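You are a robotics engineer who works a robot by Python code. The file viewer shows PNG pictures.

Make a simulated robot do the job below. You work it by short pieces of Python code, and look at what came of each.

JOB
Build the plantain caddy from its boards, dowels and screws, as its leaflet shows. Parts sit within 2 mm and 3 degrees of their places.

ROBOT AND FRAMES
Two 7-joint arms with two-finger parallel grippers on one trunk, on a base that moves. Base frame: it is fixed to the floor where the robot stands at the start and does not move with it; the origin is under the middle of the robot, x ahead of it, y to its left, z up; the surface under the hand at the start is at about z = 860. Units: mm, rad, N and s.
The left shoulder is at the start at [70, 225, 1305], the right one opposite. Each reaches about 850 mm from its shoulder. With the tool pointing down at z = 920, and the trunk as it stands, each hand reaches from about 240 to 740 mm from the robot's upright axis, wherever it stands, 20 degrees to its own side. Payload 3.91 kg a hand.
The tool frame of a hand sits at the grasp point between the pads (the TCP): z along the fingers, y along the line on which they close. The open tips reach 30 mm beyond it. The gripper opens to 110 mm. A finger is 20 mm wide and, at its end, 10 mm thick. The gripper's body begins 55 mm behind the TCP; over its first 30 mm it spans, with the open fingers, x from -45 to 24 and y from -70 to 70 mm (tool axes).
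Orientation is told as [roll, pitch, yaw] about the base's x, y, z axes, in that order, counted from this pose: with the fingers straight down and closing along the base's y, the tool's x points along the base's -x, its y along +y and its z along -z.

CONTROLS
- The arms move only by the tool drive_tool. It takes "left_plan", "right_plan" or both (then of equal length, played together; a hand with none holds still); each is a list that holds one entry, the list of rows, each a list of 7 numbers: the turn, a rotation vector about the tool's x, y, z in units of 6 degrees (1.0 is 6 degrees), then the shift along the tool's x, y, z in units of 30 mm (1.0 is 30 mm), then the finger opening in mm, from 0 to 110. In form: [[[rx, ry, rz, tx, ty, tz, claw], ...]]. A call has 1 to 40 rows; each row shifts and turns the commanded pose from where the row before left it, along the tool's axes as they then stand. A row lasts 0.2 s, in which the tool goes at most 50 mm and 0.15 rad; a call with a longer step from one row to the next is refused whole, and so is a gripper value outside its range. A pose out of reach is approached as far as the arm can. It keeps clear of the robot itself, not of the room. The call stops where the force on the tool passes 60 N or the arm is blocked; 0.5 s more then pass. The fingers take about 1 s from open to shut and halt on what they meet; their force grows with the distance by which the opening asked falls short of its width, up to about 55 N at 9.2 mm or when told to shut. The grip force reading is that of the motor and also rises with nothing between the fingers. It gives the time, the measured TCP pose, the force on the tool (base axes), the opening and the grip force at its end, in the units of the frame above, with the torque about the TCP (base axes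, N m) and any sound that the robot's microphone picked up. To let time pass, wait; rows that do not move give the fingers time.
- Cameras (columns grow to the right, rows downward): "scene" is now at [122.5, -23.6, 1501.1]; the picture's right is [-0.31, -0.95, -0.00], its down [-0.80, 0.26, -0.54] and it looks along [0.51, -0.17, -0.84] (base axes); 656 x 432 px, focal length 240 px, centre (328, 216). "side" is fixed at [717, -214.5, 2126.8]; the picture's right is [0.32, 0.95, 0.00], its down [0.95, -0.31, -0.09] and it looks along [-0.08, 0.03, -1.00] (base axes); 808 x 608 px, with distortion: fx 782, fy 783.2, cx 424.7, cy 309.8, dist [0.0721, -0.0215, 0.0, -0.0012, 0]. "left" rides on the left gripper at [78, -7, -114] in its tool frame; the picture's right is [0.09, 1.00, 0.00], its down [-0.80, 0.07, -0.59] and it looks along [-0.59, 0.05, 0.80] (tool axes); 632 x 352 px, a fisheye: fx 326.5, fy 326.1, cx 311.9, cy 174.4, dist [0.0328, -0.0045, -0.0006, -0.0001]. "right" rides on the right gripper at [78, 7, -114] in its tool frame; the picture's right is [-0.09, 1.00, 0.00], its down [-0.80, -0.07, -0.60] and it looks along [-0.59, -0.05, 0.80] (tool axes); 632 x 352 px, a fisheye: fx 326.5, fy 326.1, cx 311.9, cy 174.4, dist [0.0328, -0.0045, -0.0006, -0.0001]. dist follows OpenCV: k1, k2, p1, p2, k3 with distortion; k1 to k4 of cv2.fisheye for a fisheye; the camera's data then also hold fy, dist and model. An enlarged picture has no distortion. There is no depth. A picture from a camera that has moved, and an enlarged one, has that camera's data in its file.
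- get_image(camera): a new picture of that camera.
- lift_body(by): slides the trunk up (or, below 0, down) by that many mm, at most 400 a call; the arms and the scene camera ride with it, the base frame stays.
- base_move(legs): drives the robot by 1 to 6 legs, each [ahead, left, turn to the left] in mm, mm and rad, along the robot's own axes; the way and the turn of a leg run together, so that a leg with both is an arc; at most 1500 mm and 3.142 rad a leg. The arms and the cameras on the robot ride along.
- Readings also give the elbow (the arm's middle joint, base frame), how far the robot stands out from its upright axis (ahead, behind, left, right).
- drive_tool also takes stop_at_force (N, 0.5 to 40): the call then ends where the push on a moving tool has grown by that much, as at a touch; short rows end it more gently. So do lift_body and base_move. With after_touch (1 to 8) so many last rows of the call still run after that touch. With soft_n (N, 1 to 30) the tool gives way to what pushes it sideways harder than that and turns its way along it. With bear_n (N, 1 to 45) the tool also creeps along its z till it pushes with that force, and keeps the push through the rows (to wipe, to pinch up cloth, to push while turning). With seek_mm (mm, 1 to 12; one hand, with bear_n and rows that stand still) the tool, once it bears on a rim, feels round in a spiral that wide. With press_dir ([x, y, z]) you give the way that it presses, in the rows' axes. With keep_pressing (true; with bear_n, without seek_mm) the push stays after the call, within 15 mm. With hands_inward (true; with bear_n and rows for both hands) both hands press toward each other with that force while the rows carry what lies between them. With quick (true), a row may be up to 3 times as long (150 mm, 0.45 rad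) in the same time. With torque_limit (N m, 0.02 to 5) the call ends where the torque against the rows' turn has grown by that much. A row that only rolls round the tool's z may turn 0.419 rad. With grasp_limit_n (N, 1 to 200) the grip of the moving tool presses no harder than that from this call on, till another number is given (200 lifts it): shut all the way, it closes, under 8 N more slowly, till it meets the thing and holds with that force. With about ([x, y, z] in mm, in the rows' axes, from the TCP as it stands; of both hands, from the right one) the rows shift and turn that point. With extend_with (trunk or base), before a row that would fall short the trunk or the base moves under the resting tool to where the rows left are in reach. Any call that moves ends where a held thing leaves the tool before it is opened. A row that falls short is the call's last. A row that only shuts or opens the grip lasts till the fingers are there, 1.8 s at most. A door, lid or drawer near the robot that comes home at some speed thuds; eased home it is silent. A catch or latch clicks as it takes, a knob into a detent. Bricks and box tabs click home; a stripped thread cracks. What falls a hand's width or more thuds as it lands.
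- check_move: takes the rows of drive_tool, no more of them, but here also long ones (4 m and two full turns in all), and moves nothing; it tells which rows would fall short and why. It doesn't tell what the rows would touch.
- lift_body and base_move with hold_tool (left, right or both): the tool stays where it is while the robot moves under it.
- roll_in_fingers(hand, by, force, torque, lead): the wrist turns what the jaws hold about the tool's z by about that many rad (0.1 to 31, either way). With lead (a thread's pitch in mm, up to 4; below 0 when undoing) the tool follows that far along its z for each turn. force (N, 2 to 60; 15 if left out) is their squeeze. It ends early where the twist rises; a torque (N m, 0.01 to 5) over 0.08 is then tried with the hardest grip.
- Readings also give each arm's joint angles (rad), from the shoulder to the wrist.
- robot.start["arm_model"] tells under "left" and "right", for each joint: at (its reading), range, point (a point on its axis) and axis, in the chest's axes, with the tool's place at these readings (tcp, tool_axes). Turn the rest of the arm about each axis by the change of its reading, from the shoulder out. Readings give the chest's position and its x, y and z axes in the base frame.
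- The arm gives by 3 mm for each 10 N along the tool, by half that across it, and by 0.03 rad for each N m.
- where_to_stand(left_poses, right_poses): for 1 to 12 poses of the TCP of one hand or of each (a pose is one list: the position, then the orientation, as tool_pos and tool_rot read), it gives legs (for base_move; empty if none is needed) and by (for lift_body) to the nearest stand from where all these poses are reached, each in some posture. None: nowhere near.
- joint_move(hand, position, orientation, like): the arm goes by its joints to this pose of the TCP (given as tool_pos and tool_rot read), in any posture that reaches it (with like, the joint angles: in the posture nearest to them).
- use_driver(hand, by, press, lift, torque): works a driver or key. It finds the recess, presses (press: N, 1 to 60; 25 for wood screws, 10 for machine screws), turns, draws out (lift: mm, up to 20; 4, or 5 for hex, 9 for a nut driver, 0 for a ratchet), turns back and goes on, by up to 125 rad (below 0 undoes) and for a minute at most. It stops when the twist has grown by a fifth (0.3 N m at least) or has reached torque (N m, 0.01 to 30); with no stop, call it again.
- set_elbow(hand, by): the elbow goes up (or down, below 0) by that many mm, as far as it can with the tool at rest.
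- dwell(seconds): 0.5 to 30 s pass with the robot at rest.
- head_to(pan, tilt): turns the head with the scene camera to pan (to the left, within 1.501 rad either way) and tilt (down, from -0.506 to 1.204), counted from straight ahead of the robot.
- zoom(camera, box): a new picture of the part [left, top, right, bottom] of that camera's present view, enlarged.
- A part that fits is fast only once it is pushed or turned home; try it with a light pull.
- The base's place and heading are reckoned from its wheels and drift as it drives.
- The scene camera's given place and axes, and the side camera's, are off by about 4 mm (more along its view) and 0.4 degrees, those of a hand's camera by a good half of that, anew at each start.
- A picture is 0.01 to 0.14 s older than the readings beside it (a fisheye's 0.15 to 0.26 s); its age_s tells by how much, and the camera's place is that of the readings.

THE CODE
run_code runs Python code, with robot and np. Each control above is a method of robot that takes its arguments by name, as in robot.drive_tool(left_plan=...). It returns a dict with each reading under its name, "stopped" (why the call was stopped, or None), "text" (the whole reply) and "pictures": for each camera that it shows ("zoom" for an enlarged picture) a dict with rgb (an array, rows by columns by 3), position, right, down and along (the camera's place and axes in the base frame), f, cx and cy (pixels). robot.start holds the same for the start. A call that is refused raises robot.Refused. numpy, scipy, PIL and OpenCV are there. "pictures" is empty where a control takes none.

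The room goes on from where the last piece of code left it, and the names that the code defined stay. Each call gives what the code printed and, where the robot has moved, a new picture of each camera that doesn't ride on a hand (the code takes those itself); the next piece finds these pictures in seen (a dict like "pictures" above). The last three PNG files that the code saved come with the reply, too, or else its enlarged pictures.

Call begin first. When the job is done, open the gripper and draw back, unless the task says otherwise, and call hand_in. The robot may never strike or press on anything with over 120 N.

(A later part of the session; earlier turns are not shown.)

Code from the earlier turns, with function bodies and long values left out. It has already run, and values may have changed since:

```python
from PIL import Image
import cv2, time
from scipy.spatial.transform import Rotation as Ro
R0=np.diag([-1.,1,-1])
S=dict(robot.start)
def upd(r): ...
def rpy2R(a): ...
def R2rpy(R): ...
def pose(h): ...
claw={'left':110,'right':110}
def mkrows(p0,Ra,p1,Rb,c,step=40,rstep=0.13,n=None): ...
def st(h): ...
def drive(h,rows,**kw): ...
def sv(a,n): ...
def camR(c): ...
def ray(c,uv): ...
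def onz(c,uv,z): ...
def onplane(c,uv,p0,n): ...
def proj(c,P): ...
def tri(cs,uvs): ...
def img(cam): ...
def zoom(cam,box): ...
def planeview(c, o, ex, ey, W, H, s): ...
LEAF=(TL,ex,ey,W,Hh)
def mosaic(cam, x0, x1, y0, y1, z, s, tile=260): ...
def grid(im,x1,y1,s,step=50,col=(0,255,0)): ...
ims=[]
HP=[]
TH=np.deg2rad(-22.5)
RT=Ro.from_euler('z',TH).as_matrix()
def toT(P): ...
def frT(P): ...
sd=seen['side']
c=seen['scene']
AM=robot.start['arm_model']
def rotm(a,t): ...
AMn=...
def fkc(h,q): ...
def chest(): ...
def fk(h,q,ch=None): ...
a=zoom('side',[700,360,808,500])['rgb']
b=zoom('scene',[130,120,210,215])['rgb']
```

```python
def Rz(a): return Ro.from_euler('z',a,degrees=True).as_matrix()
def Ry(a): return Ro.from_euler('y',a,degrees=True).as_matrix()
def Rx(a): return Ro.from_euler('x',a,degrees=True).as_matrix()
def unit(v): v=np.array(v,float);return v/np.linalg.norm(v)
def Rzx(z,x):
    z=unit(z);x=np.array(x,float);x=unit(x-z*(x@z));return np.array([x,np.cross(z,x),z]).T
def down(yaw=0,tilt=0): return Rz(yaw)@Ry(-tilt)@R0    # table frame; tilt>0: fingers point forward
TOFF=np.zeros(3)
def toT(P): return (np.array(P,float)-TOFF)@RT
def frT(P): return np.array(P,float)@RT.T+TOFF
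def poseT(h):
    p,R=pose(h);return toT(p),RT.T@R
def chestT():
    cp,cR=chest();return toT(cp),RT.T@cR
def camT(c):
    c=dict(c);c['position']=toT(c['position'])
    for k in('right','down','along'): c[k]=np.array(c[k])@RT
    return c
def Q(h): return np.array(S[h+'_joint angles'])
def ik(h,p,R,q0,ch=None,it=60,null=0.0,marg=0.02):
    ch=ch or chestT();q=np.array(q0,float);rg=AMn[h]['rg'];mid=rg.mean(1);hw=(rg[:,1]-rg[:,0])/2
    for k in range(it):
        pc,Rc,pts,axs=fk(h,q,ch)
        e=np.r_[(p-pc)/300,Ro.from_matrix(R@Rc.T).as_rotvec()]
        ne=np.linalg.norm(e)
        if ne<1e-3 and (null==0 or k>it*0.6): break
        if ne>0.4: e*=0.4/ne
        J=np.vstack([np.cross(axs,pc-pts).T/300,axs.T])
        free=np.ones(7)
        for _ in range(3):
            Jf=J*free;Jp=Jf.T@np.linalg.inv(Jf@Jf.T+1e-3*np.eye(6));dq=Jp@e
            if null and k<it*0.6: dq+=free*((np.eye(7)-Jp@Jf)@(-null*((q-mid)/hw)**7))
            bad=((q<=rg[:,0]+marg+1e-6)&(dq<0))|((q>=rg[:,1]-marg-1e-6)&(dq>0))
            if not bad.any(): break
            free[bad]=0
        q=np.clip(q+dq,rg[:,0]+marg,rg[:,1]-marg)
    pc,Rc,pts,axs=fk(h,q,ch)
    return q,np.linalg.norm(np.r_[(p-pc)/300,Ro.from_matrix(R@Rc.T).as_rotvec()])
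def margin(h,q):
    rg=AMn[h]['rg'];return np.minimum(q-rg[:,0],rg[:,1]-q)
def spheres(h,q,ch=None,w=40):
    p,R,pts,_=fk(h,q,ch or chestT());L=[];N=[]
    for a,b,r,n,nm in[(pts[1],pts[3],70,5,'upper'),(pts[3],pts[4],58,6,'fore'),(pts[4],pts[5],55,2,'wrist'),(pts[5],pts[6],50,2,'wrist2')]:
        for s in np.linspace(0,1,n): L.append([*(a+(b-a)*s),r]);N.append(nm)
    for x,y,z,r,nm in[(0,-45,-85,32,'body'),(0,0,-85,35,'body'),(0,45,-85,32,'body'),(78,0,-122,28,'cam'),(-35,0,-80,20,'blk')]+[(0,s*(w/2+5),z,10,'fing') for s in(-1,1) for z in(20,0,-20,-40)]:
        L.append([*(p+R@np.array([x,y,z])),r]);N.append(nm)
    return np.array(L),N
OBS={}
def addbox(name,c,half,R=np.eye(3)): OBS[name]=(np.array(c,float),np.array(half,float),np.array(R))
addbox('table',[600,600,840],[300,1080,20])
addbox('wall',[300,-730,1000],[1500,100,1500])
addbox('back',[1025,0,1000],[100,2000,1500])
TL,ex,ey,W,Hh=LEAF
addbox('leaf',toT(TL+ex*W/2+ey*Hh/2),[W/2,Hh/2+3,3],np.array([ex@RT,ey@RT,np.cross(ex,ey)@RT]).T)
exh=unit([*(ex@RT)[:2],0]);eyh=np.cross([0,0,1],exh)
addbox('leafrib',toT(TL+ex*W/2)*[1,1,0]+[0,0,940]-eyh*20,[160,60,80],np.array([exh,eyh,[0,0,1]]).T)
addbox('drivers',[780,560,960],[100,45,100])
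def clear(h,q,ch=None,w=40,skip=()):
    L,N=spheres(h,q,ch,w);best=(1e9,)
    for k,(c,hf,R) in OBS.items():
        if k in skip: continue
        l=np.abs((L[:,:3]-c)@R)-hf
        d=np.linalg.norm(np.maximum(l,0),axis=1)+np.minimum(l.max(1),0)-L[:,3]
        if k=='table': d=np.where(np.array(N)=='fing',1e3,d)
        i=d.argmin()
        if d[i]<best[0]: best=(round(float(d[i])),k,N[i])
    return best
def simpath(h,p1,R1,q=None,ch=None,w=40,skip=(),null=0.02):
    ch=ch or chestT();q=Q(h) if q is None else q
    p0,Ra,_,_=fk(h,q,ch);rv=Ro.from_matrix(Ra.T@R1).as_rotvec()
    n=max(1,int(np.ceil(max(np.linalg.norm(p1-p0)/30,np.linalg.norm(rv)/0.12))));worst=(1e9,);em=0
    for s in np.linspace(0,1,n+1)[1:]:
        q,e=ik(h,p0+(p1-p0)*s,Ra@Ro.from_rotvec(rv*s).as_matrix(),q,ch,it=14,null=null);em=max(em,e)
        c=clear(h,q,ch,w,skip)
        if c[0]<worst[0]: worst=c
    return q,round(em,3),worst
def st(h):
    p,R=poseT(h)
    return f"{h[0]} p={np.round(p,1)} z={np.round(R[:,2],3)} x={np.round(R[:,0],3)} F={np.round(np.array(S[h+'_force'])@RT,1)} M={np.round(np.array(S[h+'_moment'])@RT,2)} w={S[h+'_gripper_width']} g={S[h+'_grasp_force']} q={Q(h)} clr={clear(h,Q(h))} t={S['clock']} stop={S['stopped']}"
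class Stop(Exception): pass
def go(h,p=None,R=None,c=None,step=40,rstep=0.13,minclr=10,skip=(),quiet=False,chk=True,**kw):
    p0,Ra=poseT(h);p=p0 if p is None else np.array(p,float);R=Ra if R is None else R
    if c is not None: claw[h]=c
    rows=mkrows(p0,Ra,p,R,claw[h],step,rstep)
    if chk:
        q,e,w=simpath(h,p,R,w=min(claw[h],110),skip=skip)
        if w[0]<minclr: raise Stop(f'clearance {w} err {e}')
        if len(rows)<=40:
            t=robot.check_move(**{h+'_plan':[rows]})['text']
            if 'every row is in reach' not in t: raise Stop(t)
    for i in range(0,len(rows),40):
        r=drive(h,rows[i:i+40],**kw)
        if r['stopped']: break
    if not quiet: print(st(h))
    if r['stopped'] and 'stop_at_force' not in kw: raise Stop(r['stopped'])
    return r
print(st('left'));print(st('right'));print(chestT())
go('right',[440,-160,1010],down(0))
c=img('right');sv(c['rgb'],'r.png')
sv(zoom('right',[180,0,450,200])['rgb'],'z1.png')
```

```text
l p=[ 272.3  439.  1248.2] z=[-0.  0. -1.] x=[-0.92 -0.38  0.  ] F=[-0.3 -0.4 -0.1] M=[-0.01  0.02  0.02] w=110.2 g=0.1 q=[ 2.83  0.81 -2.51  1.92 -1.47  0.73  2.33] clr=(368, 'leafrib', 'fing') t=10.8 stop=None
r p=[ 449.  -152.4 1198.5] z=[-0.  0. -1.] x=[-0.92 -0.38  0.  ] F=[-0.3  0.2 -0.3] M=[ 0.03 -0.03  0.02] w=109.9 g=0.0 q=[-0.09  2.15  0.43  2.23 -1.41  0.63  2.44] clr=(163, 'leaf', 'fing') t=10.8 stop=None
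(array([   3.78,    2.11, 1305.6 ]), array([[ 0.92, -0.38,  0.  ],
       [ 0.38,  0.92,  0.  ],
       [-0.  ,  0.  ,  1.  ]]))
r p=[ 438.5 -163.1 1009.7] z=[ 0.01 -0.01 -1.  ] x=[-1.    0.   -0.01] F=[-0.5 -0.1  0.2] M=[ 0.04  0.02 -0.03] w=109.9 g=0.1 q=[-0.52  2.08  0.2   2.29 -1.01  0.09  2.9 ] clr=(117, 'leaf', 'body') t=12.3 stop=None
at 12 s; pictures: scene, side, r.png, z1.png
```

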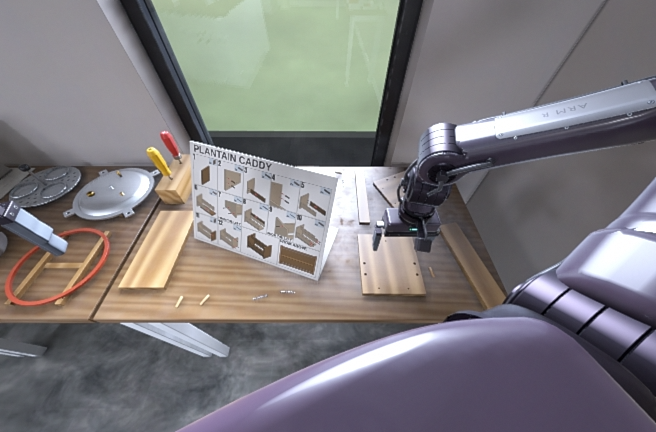

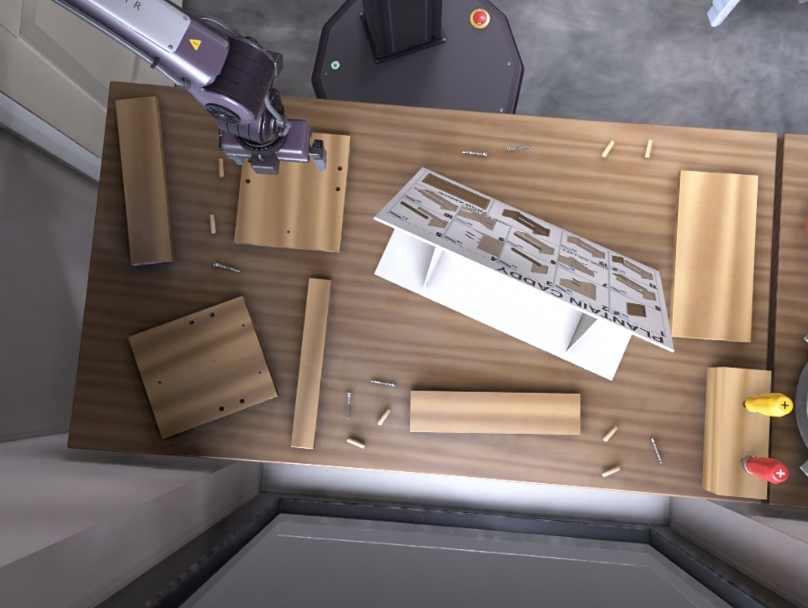

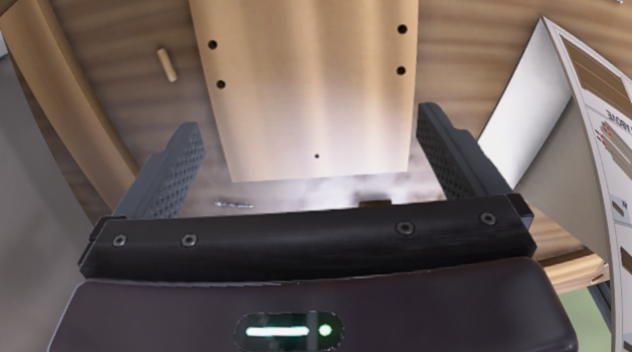

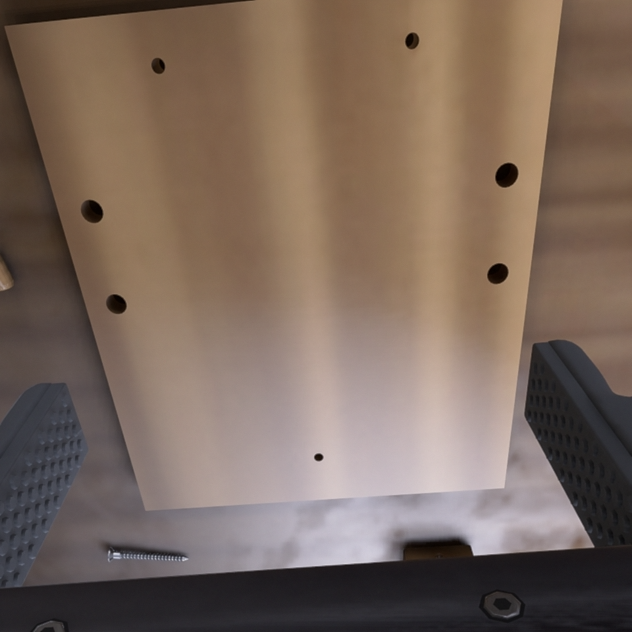

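```python
NOM={}
for h,sg in(('left',-1),('right',1)):
    c=img(h);p,R=pose(h)
    NOM[h]=(R.T@(c['position']-p),R.T@camR(c));print(NOM[h])
CAL={'left':np.zeros(6),'right':np.zeros(6)}
def fixcam(h,c,Rt,cal=None):
    # c in table frame; Rt tool axes; correct by a mount offset given in tool axes
    cal=CAL[h] if cal is None else cal
    D=Rt@Ro.from_rotvec(cal[3:]).as_matrix()@Rt.T
    c=dict(c);c['position']=c['position']+Rt@cal[:3]
    for k in('right','down','along'): c[k]=D@c[k]
    return c
def refresh():
    return upd(robot.dwell(seconds=0.5))
def himg(h,raw=False):
    r=robot.get_image(camera=h);c=camT(r['pictures'][h])
    return c if raw else fixcam(h,c,poseT(h)[1])
def hzoom(h,P,half=40,raw=False,c0=None):
    c0=c0 or himg(h,raw);uv=proj(c0,P)
    uv=np.clip(uv,[half,half],[632-half,352-half])
    c=camT(zoom(h,[uv[0]-half,uv[1]-half,uv[0]+half,uv[1]+half]))
    return c if raw else fixcam(h,c,poseT(h)[1])
def fitcirc(x,y):
    for _ in range(3):
        A=np.c_[2*x,2*y,np.ones(len(x))];s=np.linalg.lstsq(A,x*x+y*y,rcond=None)[0];r=np.sqrt(s[2]+s[0]**2+s[1]**2)
        e=np.hypot(x-s[0],y-s[1])-r;k=np.abs(e)<max(2*e.std(),1e-3)
        if k.sum()>10: x,y=x[k],y[k]
    return s[0],s[1],r,e.std()
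def findhole(c,P,rad,win=10,ex=(0,-1,0),ey=(-1,0,0),s=12):
    ex=np.array(ex,float);ey=np.array(ey,float);o=np.array(P,float)-ex*win-ey*win
    im,m=planeview(c,o,ex,ey,2*win,2*win,s)
    g=cv2.GaussianBlur(im[...,0].astype(np.float32),(0,0),1.0)
    n=int(rad*1.5*s);yy,xx=np.mgrid[-n:n+1,-n:n+1];rr=np.hypot(xx,yy)/s
    a=(rr<rad)*(rr>rad*.5)*1.;b=((rr>rad)&(rr<rad*1.4))*1.;k=b/b.sum()-a/a.sum()
    sc=cv2.filter2D(np.log(g+15),-1,k.astype(np.float32),borderType=cv2.BORDER_REPLICATE);sc[~m]=-9
    v,u=np.unravel_index(sc.argmax(),sc.shape)
    from scipy.ndimage import map_coordinates as mc
    for _ in range(2):
        an=np.linspace(0,2*np.pi,72,endpoint=False);rs=np.arange(rad*0.65*s,rad*1.35*s,0.25)
        pr=mc(g,[v+np.outer(np.sin(an),rs),u+np.outer(np.cos(an),rs)],order=1,mode='nearest')
        d=np.gradient(cv2.GaussianBlur(pr,(9,1),0),axis=1);r=rs[d.argmax(1)]
        u,v,rr,e=fitcirc(u+r*np.cos(an),v+r*np.sin(an))
    im=im.copy();cv2.circle(im,(int(u*16),int(v*16)),int(rr*16),(0,255,0),1,cv2.LINE_AA,4)
    return o+ex*u/s+ey*v/s,rr/s,e/s,im
sdT=camT(img('side'))
c=camT(zoom('right',[180,0,450,200]))
HA=onz(c,[(158,66),(412,41),(92,211),(507,174),(116,304),(497,273),(319,457)],876);print(HA)
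HR=[2.25,2.25,4,4,4,4,2.25]
views={'left':[],'right':[]}
def calview(h):
    refresh();c0=himg(h,True);p,R=poseT(h);obs={};ims=[]
    for i,P in enumerate(HA):
        uv=proj(c0,P)
        if not(20<uv[0]<612 and 5<uv[1]<185): continue
        c=hzoom(h,P,45,True,c0)
        X,r,e,im=findhole(c,P,HR[i],12)
        if e<0.12 and abs(r-HR[i])<0.4: obs[i]=(c,proj(c,X));ims.append(cv2.resize(im,(120,120)))
        print(i,X,round(r,2),round(e,2),end=' | ')
    print();views[h].append((p,R,obs))
    return np.hstack(ims+[np.zeros((120,120,3),np.uint8)]*(7-len(ims)))
out=[calview('right')]
cen=np.array([445,-160,876.])
for yaw,tilt in[(45,0),(90,0),(135,0)]:
    R=down(yaw,tilt)
    go('right',cen-R@[10,0,150],R)
    out.append(calview('right'))
sv(np.vstack(out),'cal.png')
```

```text
(array([  77.92,   -7.89, -115.64]), array([[ 0.09, -0.8 , -0.59],
       [ 1.  ,  0.07,  0.05],
       [ 0.  , -0.59,  0.8 ]]))
(array([  78.17,    7.52, -113.93]), array([[-0.09, -0.8 , -0.59],
       [ 1.  , -0.07, -0.05],
       [-0.  , -0.59,  0.81]]))
[[ 370.97 -204.21  876.  ]
 [ 371.69 -124.2   876.  ]
 [ 411.48 -237.44  876.  ]
 [ 412.57  -91.46  876.  ]
 [ 445.57 -237.92  876.  ]
 [ 446.66  -92.13  876.  ]
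 [ 523.23 -165.34  876.  ]]
2 [ 412.79 -237.05  876.  ] 3.93 0.01 | 3 [414.   -91.42 876.  ] 3.92 0.01 | 4 [ 446.68 -237.39  876.  ] 3.92 0.01 | 5 [447.89 -91.74 876.  ] 3.92 0.01 | 6 [ 524.13 -165.21  876.  ] 2.13 0.01 | 
r p=[ 450.7 -152.1 1025.9] z=[-0.  0. -1.] x=[-0.7  -0.71 -0.  ] F=[ 0.1 -0.4  0.6] M=[ 0.02 -0.03  0.01] w=109.9 g=0.0 q=[-0.5   2.18  0.2   2.26 -0.95  0.18  2.15] clr=(120, 'leaf', 'blk') t=15.4 stop=None
1 [ 373.29 -123.62  876.  ] 2.17 0.01 | 3 [414.87 -90.89 876.  ] 3.95 0.01 | 5 [449.08 -91.23 876.  ] 3.95 0.02 | 6 [ 525.83 -165.42  876.  ] 2.16 0.01 | 
r p=[ 444.5 -149.9 1025.7] z=[-0.01 -0.   -1.  ] x=[ 0.01 -1.    0.  ] F=[ 0.1  0.  -0.2] M=[0.01 0.01 0.01] w=109.9 g=0.0 q=[-0.47  2.25  0.15  2.29 -0.87  0.2   1.4 ] clr=(124, 'leaf', 'blk') t=17.7 stop=None
1 [ 375.06 -122.14  876.  ] 2.15 0.01 | 3 [416.46 -89.36 876.  ] 3.94 0.02 | 5 [450.58 -89.67 876.  ] 3.93 0.01 | 6 [ 527.12 -163.55  876.  ] 2.16 0.01 | 
r p=[ 437.9 -153.2 1026.1] z=[ 0.  0. -1.] x=[ 0.71 -0.71 -0.  ] F=[ 0.2 -0.2 -0.8] M=[0.01 0.02 0.  ] w=109.9 g=0.1 q=[-0.43  2.27  0.1   2.32 -0.83  0.19  0.62] clr=(107, 'leaf', 'body') t=20.0 stop=None
0 [ 374.21 -200.25  876.  ] 2.16 0.01 | 1 [ 374.76 -119.78  876.  ] 2.16 0.01 | 2 [ 415.09 -233.76  876.  ] 3.96 0.01 | 3 [416.31 -86.94 876.  ] 3.95 0.01 | 5 [450.46 -87.24 876.  ] 3.97 0.02 |
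at 20 s; pictures: scene, side, cal.png
```

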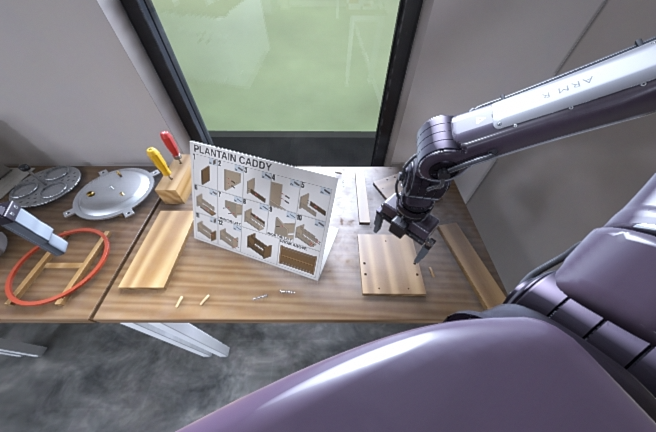

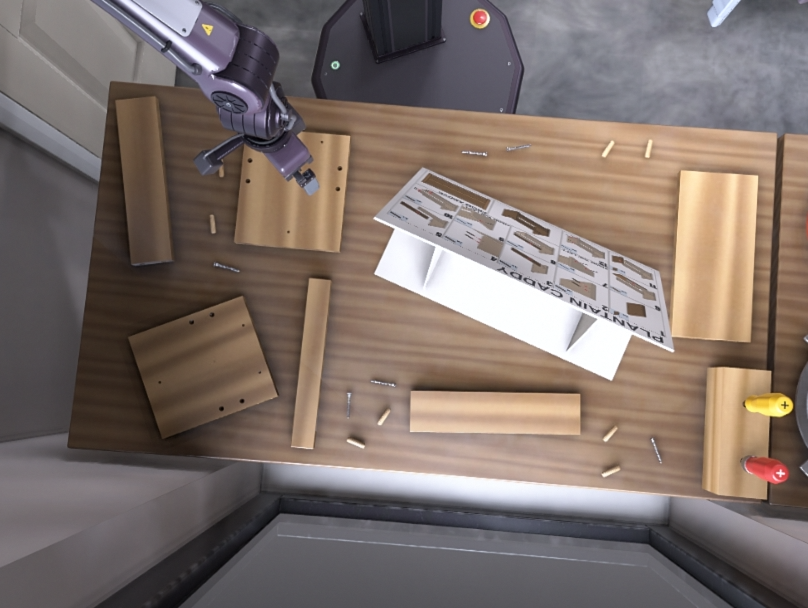

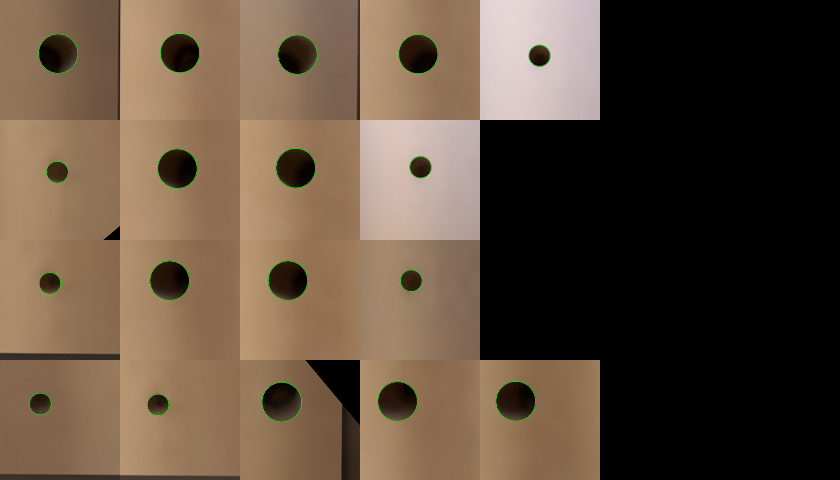

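```python
r=robot.get_image(camera='right');print(r.keys(),r['text'])
for yaw,tilt,cen,d in[(180,0,[410,-160,876],170),(225,0,[440,-160,876],120),(180,-20,[420,-160,876],130),(100,20,[430,-110,876],70),(90,-15,[430,-220,876],70),(45,20,[430,-200,876],120),(10,20,[410,-160,876],170),(10,0,[425,-100,876],60)]:
    R=down(yaw,tilt)
    try:
        go('right',np.array(cen)-R@[10,0,d],R)
        calview('right')
    except Stop as e: print('skip',yaw,tilt,e)
from scipy.optimize import least_squares
def bundle(h,vs,fixH=None):
    def res(x,det=False):
        H=(np.c_[x[6:20].reshape(7,2),np.full(7,x[20])]) if fixH is None else fixH
        o=[]
        for p,R,obs in vs:
            oo=[]
            for i,(c,uv) in obs.items():
                cc=fixcam(h,c,R,x[:6]);oo.append((proj(cc,H[i])-uv)/c['f']*np.linalg.norm(H[i]-cc['position']))
            if det and oo: print(np.mean(oo,0),np.std(oo,0),len(oo))
            o+=oo
        return np.r_[np.ravel(o),x[:3]/2.5*0.3,x[3:6]/0.005*0.3]
    x0=np.r_[np.zeros(6),HA[:,:2].ravel(),876] if fixH is None else np.zeros(6)
    s=least_squares(res,x0,x_scale=np.r_[1,1,1,.005,.005,.005,np.ones(len(x0)-6)]);res(s.x,True)
    return s.x
x=bundle('right',views['right']);print(x[:3],np.rad2deg(x[3:6]),x[6:20].reshape(7,2),x[20])
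```

```text
dict_keys(['stopped', 'text', 'taken', 'pictures']) taken
r p=[ 398.9 -160.7 1044.5] z=[ 0.  0. -1.] x=[1. 0. 0.] F=[0.1 0.4 0. ] M=[-0.01  0.03  0.  ] w=109.9 g=0.0 q=[-0.24  2.26 -0.    2.47 -0.87  0.2  -0.13] clr=(147, 'leaf', 'body') t=22.3 stop=None
0 [ 371.53 -200.68  876.  ] 2.16 0.01 | 1 [ 372.29 -120.43  876.  ] 2.16 0.01 | 2 [ 412.4  -234.07  876.  ] 3.94 0.01 | 3 [413.65 -87.74 876.  ] 3.94 0.01 | 5 [447.73 -88.12 876.  ] 3.95 0.01 | 
r p=[ 433.6 -166.5  998.3] z=[-0. -0. -1.] x=[ 0.71  0.7  -0.  ] F=[ 0.4 -0.   0.5] M=[ 0.01  0.   -0.03] w=109.9 g=0.1 q=[-0.5   2.28  0.04  2.3  -0.76  0.12 -0.98] clr=(93, 'leaf', 'cam') t=24.5 stop=None
0 [ 371.55 -200.3   876.  ] 2.16 0.01 | 1 [ 372.46 -120.36  876.  ] 2.16 0.01 | 2 [ 412.17 -233.61  876.  ] 3.94 0.01 | 3 [413.78 -87.82 876.  ] 3.93 0.01 | 4 [ 446.12 -233.95  876.  ] 3.94 0.01 | 
skip 180 -20 right hand would fall short: row 5, 6, 7 (row 5: joint 4, 5 at its end (1 is at the shoulder); short by 7.0 mm and 0.087 rad; the last pose is in reach with the trunk moved by 50.0 mm; with extend_with the robot looks for a place from which the rows are in reach)
r p=[ 433.4 -125.   943.6] z=[-0.06  0.34 -0.94] x=[ 0.17 -0.92 -0.35] F=[ 0.1  0.4 -0.1] M=[ 0.01  0.01 -0.01] w=109.9 g=0.1 q=[-0.76  1.81  0.23  2.16 -0.74  0.08  0.87] clr=(125, 'leaf', 'body') t=28.9 stop=None
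1 [ 380.95 -127.    876.  ] 2.24 0.4 | 3 [409.11 -97.22 876.  ] 4.01 0.63 | 5 [440.92 -97.06 876.  ] 3.96 0.7 | 
r p=[ 430.2 -190.8  941. ] z=[-0.   -0.26 -0.96] x=[-0.   -0.96  0.26] F=[0.  0.4 0.3] M=[-0.01  0.05 -0.04] w=109.9 g=0.1 q=[-0.97  2.28  0.37  2.18 -1.04 -0.08  1.47] clr=(117, 'leaf', 'fore') t=30.9 stop=None
0 [ 361.85 -199.33  876.  ] 2.36 0.4 | 2 [ 403.31 -241.13  876.  ] 3.72 0.63 | 4 [ 440.14 -226.3   876.  ] 4.0 0.8 | 6 [ 521.85 -155.77  876.  ] 1.98 0.3 | 
r p=[ 407.  -223.9  993.1] z=[ 0.24  0.24 -0.94] x=[-0.66 -0.67 -0.34] F=[-0.2 -0.7  0.2] M=[ 0.01 -0.02  0.  ] w=109.9 g=0.0 q=[ 0.23  2.19 -0.99  2.46 -0.32 -0.09  1.61] clr=(134, 'wall', 'upper') t=33.5 stop=None
1 [ 382.18 -113.04  876.  ] 2.27 0.49 | 2 [ 402.81 -242.07  876.  ] 3.55 0.46 | 3 [402.87 -93.7  876.  ] 3.97 0.77 | 4 [ 453.42 -226.22  876.  ] 3.97 0.69 | 5 [448.92 -99.66 876.  ] 3.62 0.53 | 6 [ 512.46 -164.54  876.  ] 2.35 0.43 | 
skip 10 20 right hand would fall short: row 1, 2, 3, 4, 5 (row 1: joint 4 at its end (1 is at the shoulder); short by 5.0 mm and 0.035 rad; the last pose is in reach with the trunk moved by 100.0 mm; with extend_with the robot looks for a place from which the rows are in reach)
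r p=[436.6 -96.6 934.3] z=[ 0.01 -0.   -1.  ] x=[-0.98 -0.17 -0.01] F=[-0.7 -0.4 -0.3] M=[ 0.02 -0.04  0.02] w=109.9 g=0.0 q=[ 1.03  1.13 -1.33  2.09 -1.46 -0.33  2.7 ] clr=(59, 'leaf', 'body') t=35.9 stop=None
2 [ 412.61 -248.78  876.  ] 3.96 0.74 | 3 [419.18 -98.89 876.  ] 3.98 0.74 | 4 [ 453.7  -250.05  876.  ] 3.89 0.69 | 5 [434.13 -96.84 876.  ] 3.69 0.66 | 
[-0.12 -0.16] [0.19 0.13] 5
[-0.22  0.71] [0.28 0.16] 4
[ 0.16 -0.  ] [0.08 0.11] 4
[ 0.63 -0.28] [0.25 0.14] 5
[-0.23 -0.07] [0.07 0.18] 5
[-0.2  -0.07] [0.12 0.24] 5
[ 0.81  0.53 -0.79] [-0.11  0.14 -0.89] [[ 371.43 -203.89]
 [ 370.58 -121.98]
 [ 413.78 -237.43]
 [ 412.67  -87.88]
 [ 448.57 -237.3 ]
 [ 447.51  -87.64]
 [ 526.9  -162.26]] 870.2050975574377
at 36 s; pictures: scene, side, 141_zoom.png, 142_zoom.png, 143_zoom.png
```

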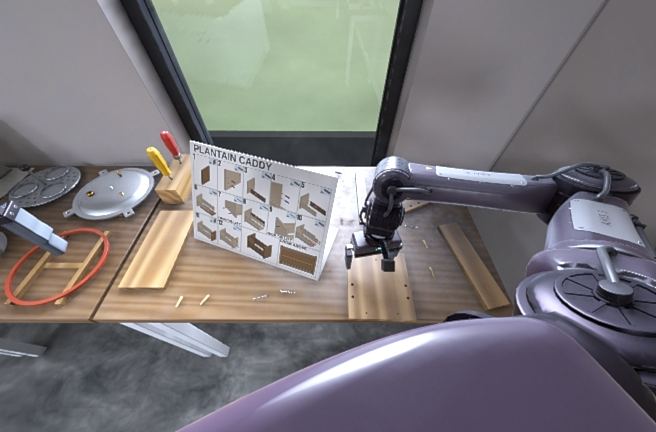

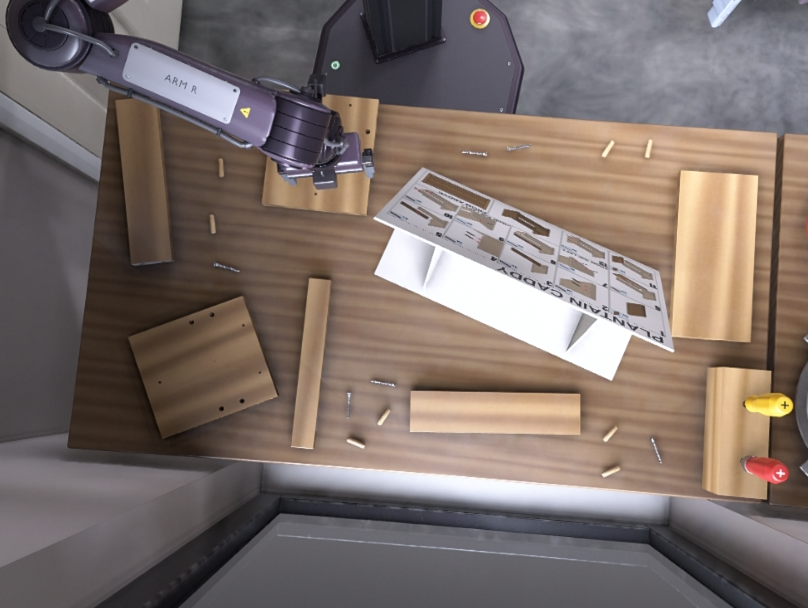

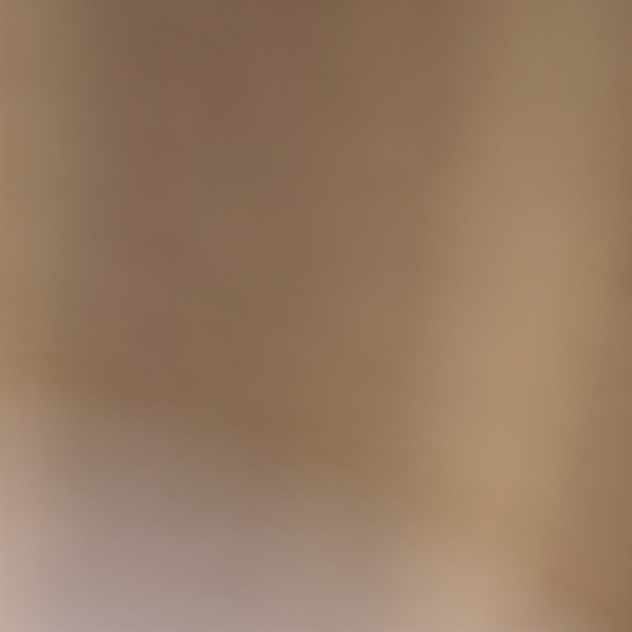

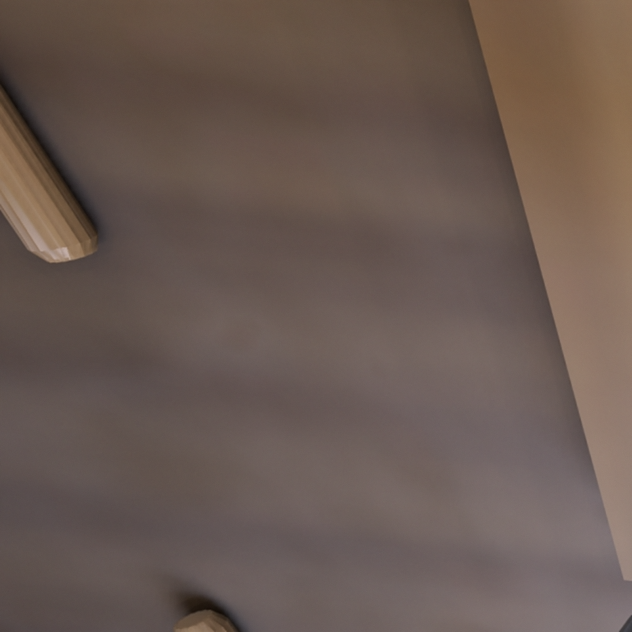

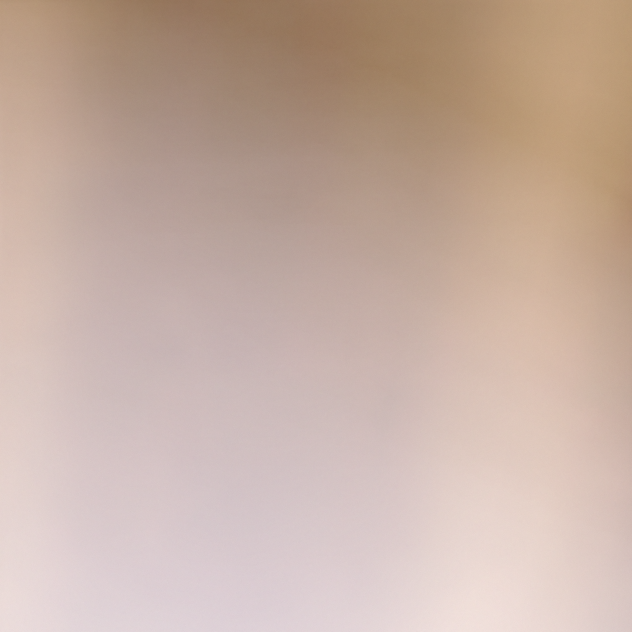

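```python
import os
fs=sorted(f for f in os.listdir('.') if f[0].isdigit());print(fs[-75:])
print(S['text'])
sides=[f for f in fs if 'side' in f and f.endswith('png')][-8:]
ims=[np.array(Image.open(f).convert('RGB'))[20:300,100:450] for f in sides]
ims+= [ims[0]*0]*(8-len(ims))
print(sides)
sv(np.vstack([np.hstack(ims[:4]),np.hstack(ims[4:])]),'hist.png')
```

```text
[]
clock: 36.4
left_tool_pos: [420.7, 301.2, 1248.8]
left_tool_rot: [0.002, 0.003, 0.001]
left_force: [0.1, 0.7, -0.4]
left_mean force: [0.15, -0.06, 0.39]
left_moment: [0.0, 0.02, -0.01]
left_gripper_width: 110.2
left_grasp_force: 0.1
left_joint angles: [2.827, 0.812, -2.508, 1.923, -1.468, 0.733, 2.327]
left_elbow: [153.5, 435.2, 1507.4]
right_tool_pos: [366.0, -256.8, 934.5]
right_tool_rot: [-0.001, -0.005, -0.215]
right_force: [-0.6, -0.4, 0.1]
right_mean force: [-0.17, 0.05, 0.17]
right_moment: [0.01, 0.03, -0.04]
right_gripper_width: 109.9
right_grasp_force: 0.1
right_joint angles: [1.03, 1.133, -1.325, 2.086, -1.459, -0.325, 2.693]
right_elbow: [197.9, -490.8, 1233.5]
trunk travel left (down, up): [-800.0, 140.0]
robot x, y, heading: [-2.6, 0.8, 0.004]
stands out: [474.0, 265.0, 516.0, 560.0]
chest position: [3.9, 1.0, 1304.8]
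chest axes: [[1.0, 0.0, -0.0035], [0.0, 1.0, 0.0], [0.0035, 0.0, 1.0]]
head pan, tilt: [-0.401, 0.901]
Traceback (most recent call last):
  File "code11", line 7, in <module>
    ims+= [ims[0]*0]*(8-len(ims))
           ~~~^^^
IndexError: list index out of range
at 36 s; pictures: none, as the robot has not moved
```

```python
print([len(v[2]) for v in views['right']])
LOG=[]
def upd(r):
    for k,v in r.items():
        if k not in('pictures',): S[k]=v
    LOG.append(r['text'])
    known=('clock','left_','right_','trunk travel','robot x','stands out','chest ','head pan','left joints allow','right joints allow')
    ex=[l for l in r['text'].split('\n') if not l.startswith(known)]
    if ex: print('  >>',' | '.join(ex))
    return r
go('right',[400,-120,1030],down(10,0))
sv(img('right')['rgb'],'r.png')
sv(zoom('side',[190,70,430,250])['rgb'],'z1.png')
```

```text
[5, 4, 4, 5, 5, 5, 0, 0, 0, 0]
r p=[ 398.5 -119.9 1029.8] z=[-0. -0. -1.] x=[-0.99 -0.17  0.  ] F=[-0.2 -0.2  0.4] M=[-0.01  0.01  0.03] w=109.9 g=0.0 q=[ 1.82  1.28 -1.88  2.39 -1.47 -0.    2.89] clr=(124, 'leaf', 'body') t=37.7 stop=None
at 38 s; pictures: scene, side, r.png, z1.png
```

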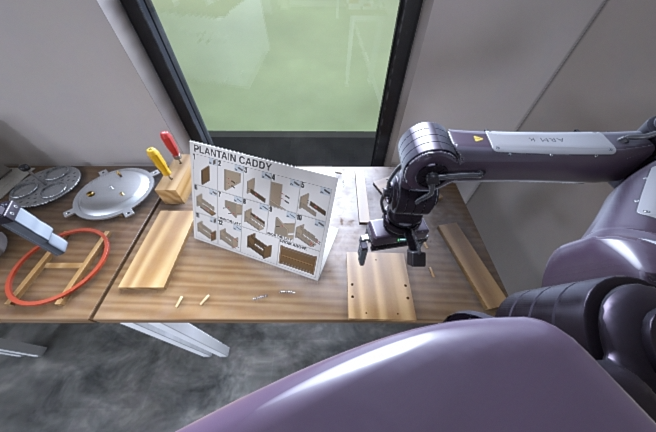

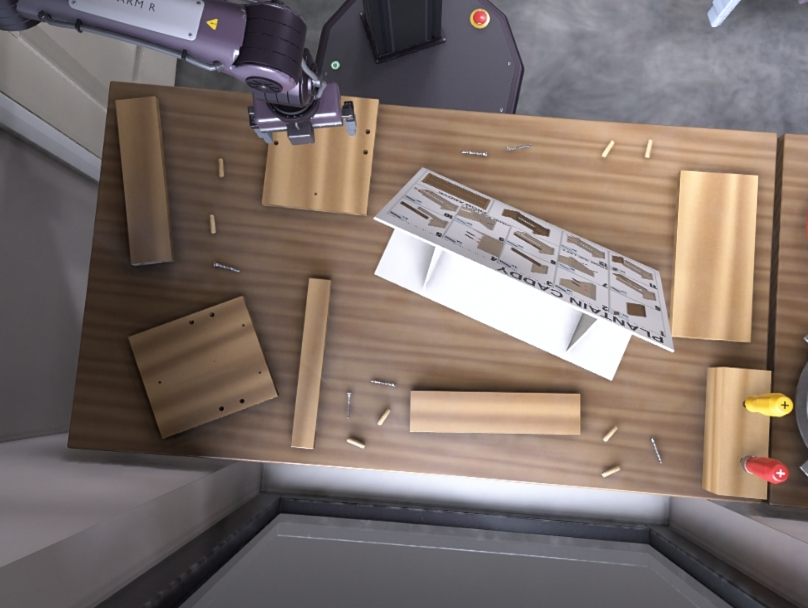

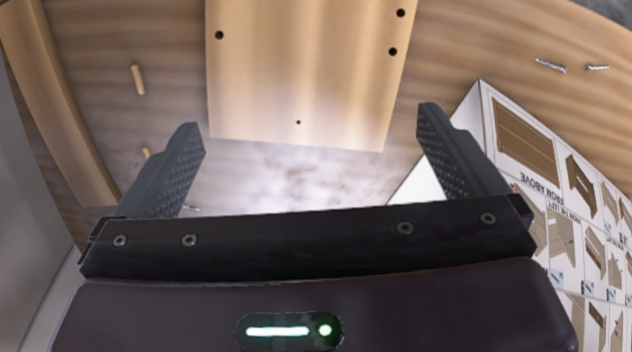

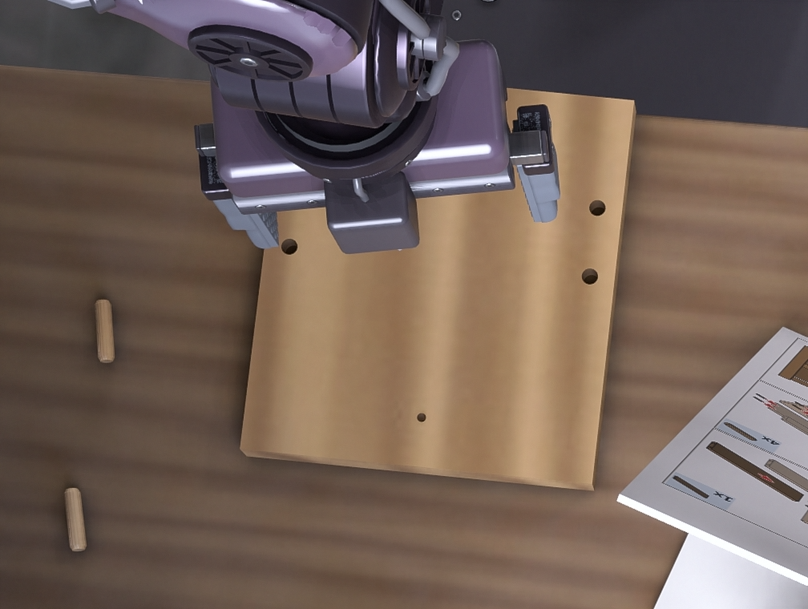

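```python
print(toT(S['right_elbow']))
r=upd(robot.lift_body(by=60))
r=upd(robot.set_elbow(hand='right',by=-60));print(st('right'),toT(S['right_elbow']))
r=upd(robot.base_move(legs=[[0,0,float(TH-0.004)]]))
print(S['robot x, y, heading'],toT(S['right_elbow']),S['stands out']);print(st('left'));print(st('right'))
r=upd(robot.head_to(pan=-1.3,tilt=0.3));c2=camT(img('scene'));sv(c2['rgb'],'room.png')
r=upd(robot.head_to(pan=-0.2,tilt=0.9))
```

```text
[ 353.17 -399.24 1326.4 ]
  >> right hand out of reach, approached as far as the arm can: row 1
r p=[ 399.3 -120.2 1089.9] z=[-0. -0. -1.] x=[-0.99 -0.17  0.  ] F=[0.4 0.1 0.6] M=[-0.   -0.04  0.01] w=109.9 g=0.1 q=[ 1.85  1.28 -1.9   2.39 -1.47  0.01  2.9 ] clr=(145, 'leaf', 'fing') t=39.4 stop=None [ 353.89 -400.46 1383.4 ]
[-2.8, -0.3, -0.385] [ 176.57 -507.02 1383.7 ] [473.0, 265.0, 515.0, 575.0]
l p=[ 416.9  307.2 1309.1] z=[-0.  0. -1.] x=[-1.   -0.01  0.  ] F=[ 0.1 -0.8  0. ] M=[ 0.04 -0.03  0.02] w=110.2 g=0.0 q=[ 2.83  0.81 -2.51  1.92 -1.47  0.74  2.32] clr=(263, 'leaf', 'fing') t=41.2 stop=None
r p=[ 326.3 -259.6 1090.1] z=[-0. -0. -1.] x=[-0.98  0.21  0.  ] F=[-0.5 -0.  -1.1] M=[ 0.02 -0.01 -0.02] w=109.9 g=0.1 q=[ 1.85  1.28 -1.9   2.39 -1.47  0.01  2.9 ] clr=(56, 'wall', 'upper') t=41.2 stop=None
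at 45 s; pictures: scene, side, room.png
```

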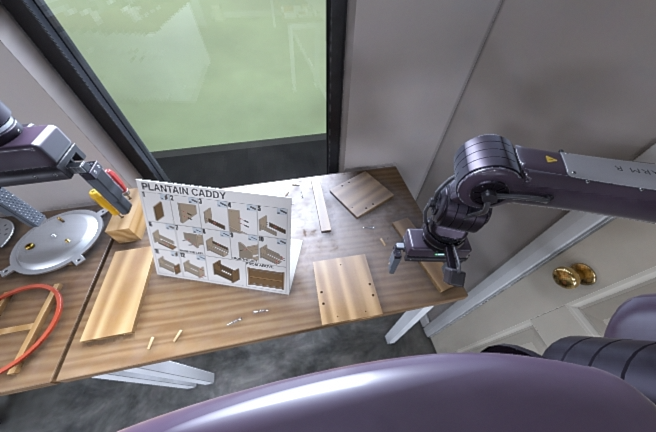

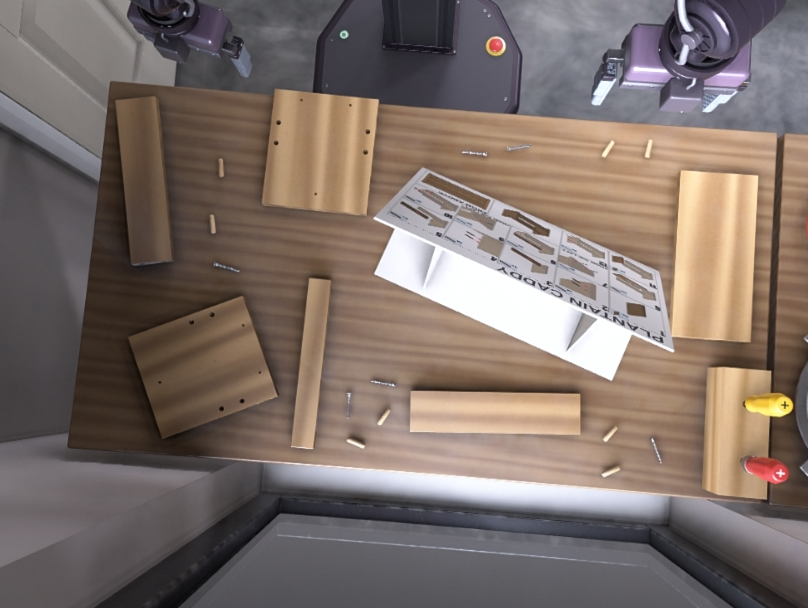

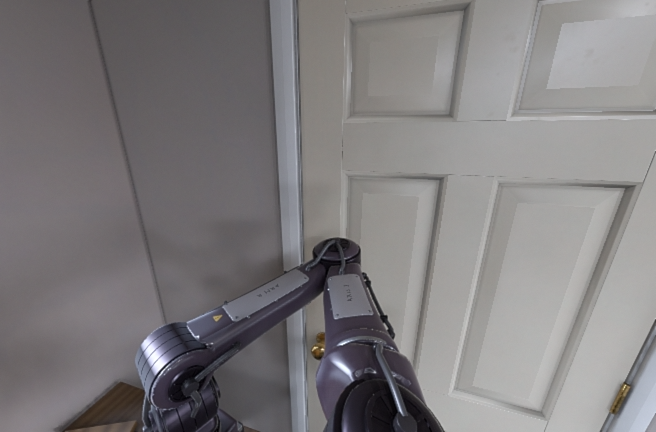

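```python
c1=camT(HP[0]);c3=camT(seen['scene'])
print(tri([c1,c2],[(443,88),(347,175)]),tri([c1,c2],[(590,88),(447,176)]))
print(onz(c3,[(428,338),(440,352),(423,325)],0))
z=camT(zoom('scene',[400,220,620,365]));sv(z['rgb'],'z1.png')
print(tri([c3,c2],[(562,277),(317,353)]),tri([c3,c2],[(585,273),(321,338)]))
rng=np.random.default_rng(0)
def sols(h,p,R,ch=None,n=40,skip=(),w=40):
    rg=AMn[h]['rg'];out=[]
    for i in range(n):
        q,e=ik(h,np.array(p,float),R,rng.uniform(rg[:,0],rg[:,1]),ch,it=50,null=0.3)
        if e<3e-3 and not any(np.abs(q-o[1]).max()<0.35 for o in out): out.append((margin(h,q).min(),q,clear(h,q,ch,w,skip)))
    return sorted(out,key=lambda o:-o[0])
def show(h,p,R,ch=None,k=3,**kw):
    s=sols(h,p,R,ch,**kw);print(h,p,'z',R[:,2],'x',R[:,0])
    for m,q,c in s[:k]: print('    ',round(m,2),q,c,'elb',np.round(fk(h,q,ch or chestT())[2][3]))
    return s
for h in('right','left'):
    show(h,[400,-120,920],down(90 if h=='right' else -90))
show('right',[400,-210,1000],Rzx([0,1,0],[0,0,1]))
show('right',[400,-210,1000],Rzx([0,1,0],[0,0,-1]))
show('left',[400,-30,1000],Rzx([0,-1,0],[0,0,1]))
show('right',[420,-150,1000],Rzx([1,0,0],[0,0,1]))
show('right',[420,-150,1000],Rzx([1,1,0],[0,0,1]))
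show('left',[420,-150,1000],Rzx([1,-1,0],[0,0,1]));
```

```text
(array([ 202.77, -678.83, 1538.08]), array([1.17, 1.17])) (array([ -31.55, -710.3 , 1540.39]), array([3.85, 3.85]))
[[ 323.87 -654.88    0.  ]
 [ 242.77 -690.35    0.  ]
 [ 397.04 -656.67    0.  ]]
(array([ 264.36, -615.26, 1020.26]), array([3.09, 3.09])) (array([ 254.61, -628.84, 1062.96]), array([5.29, 5.29]))
right [400, -120, 920] z [ 0.  0. -1.] x [-0. -1.  0.]
     0.34 [ 1.38  0.58 -1.94  1.78 -1.13 -0.25  1.18] (107, 'leaf', 'blk') elb [ 329. -370. 1305.]
     0.25 [-0.1   0.05 -0.32  1.88  0.08 -1.76 -1.31] (107, 'leaf', 'blk') elb [  61. -232. 1062.]
     0.24 [-0.12 -0.05 -0.18  1.87 -0.34 -1.77 -1.05] (107, 'leaf', 'blk') elb [  57. -206. 1062.]
left [400, -120, 920] z [ 0.  0. -1.] x [-0.  1.  0.]
     0.17 [ 1.3  -0.23 -1.88  1.12 -1.24 -0.13  1.36] (76, 'leaf', 'cam') elb [ 345.  144. 1280.]
     0.15 [ 0.27 -0.25 -0.89  1.32  0.42 -1.7  -1.09] (76, 'leaf', 'cam') elb [ 157.  138. 1088.]
     0.15 [ 0.24 -0.25 -0.76  1.35 -0.12 -1.69 -0.67] (76, 'leaf', 'cam') elb [ 151.  139. 1086.]
right [400, -210, 1000] z [0. 1. 0.] x [0. 0. 1.]
     0.67 [ 0.91  1.13 -1.89  1.44  0.47  1.25 -2.08] (74, 'wall', 'upper') elb [ 185. -486. 1268.]
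     0.56 [ 0.69  1.16 -1.51  1.47 -0.06  1.26 -2.45] (70, 'wall', 'upper') elb [ 164. -490. 1257.]
     0.06 [ 0.33  0.9  -0.66  1.23 -1.35  1.05  2.94] (85, 'table', 'wrist') elb [ 154. -451. 1183.]
right [400, -210, 1000] z [0. 1. 0.] x [ 0.  0. -1.]
     0.75 [ 0.58  1.15 -1.31  1.45 -0.32  1.26  0.51] (34, 'table', 'cam') elb [ 157. -488. 1247.]
     0.74 [ 0.87  1.15 -1.82  1.45  0.37  1.25  0.99] (34, 'table', 'cam') elb [ 181. -487. 1267.]
     0.53 [ 0.4   1.04 -0.92  1.36 -0.94  1.19  0.08] (34, 'table', 'cam') elb [ 152. -472. 1214.]
left [400, -30, 1000] z [ 0. -1.  0.] x [0. 0. 1.]
     0.68 [ 0.94  0.7  -1.89  1.57  0.31  0.71 -2.21] (0, 'leaf', 'body') elb [ 257.  409. 1214.]
     0.53 [ 0.67  0.73 -1.46  1.58 -0.13  0.73 -2.48] (0, 'leaf', 'body') elb [ 216.  413. 1177.]
     0.13 [ 0.32  0.57 -0.84  1.51 -0.77  0.61 -2.87] (0, 'leaf', 'body') elb [ 162.  377. 1119.]
right [420, -150, 1000] z [1. 0. 0.] x [0. 0. 1.]
     0.24 [-0.12  0.65 -1.13  1.87  1.21 -0.02 -2.77] (85, 'table', 'blk') elb [  53. -391. 1114.]
     0.12 [-0.73 -0.25 -0.05  1.97 -0.12  0.31  2.88] (85, 'table', 'blk') elb [-105. -149. 1132.]
     0.04 [ 2.93  2.53  2.13  1.89  1.12  0.03 -2.8 ] (85, 'table', 'blk') elb [  31. -383. 1111.]
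right [420, -150, 1000] z [0.71 0.71 0.  ] x [0. 0. 1.]
     0.63 [ 0.01  1.1  -1.07  1.86  0.55  0.43 -2.37] (77, 'wall', 'upper') elb [  87. -483. 1212.]
     0.62 [ 0.52  1.13 -1.72  1.83  0.85  0.34 -2.22] (74, 'wall', 'upper') elb [ 145. -486. 1235.]
     0.46 [-0.33  0.95 -0.57  1.88  0.2   0.48 -2.55] (85, 'table', 'blk') elb [  32. -461. 1183.]
left [420, -150, 1000] z [ 0.71 -0.71  0.  ] x [0. 0. 1.]
     0.48 [ 0.54  0.31 -1.73  1.55  0.81 -0.12 -2.52] (78, 'leaf', 'body') elb [ 216.  300. 1110.]
     0.15 [-0.37 -0.25 -0.39  1.59 -0.47  0.05  2.71] (78, 'leaf', 'body') elb [ -19.  144. 1086.]
at 45 s; pictures: z1.png
```

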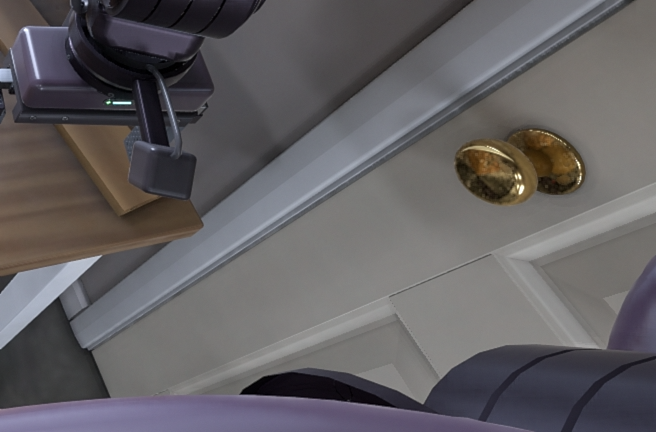

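```python
addbox('wall',[300,-750,1000],[1500,100,1500]);addbox('knob',[264,-635,1020],[35,50,35])
views_old=views['right'][:6];views['right']=[]
go('right',[390,-125,1040],down(20,0))
c=hzoom('right',[390,-118,872],110,True)
sv(c['rgb'],'z1.png');cc=c
z=camT(zoom('side',[240,80,400,225]));sv(z['rgb'],'z2.png');zz=z
```

```text
r p=[ 390.7 -126.3 1040.3] z=[-0. -0. -1.] x=[-0.94 -0.34  0.  ] F=[-0.1 -0.1 -0.2] M=[ 0.04 -0.01  0.  ] w=109.9 g=0.1 q=[ 1.79  0.64 -2.01  2.07 -1.22  0.    2.63] clr=(136, 'leaf', 'blk') t=46.7 stop=None
at 47 s; pictures: scene, side, z1.png, z2.png
```

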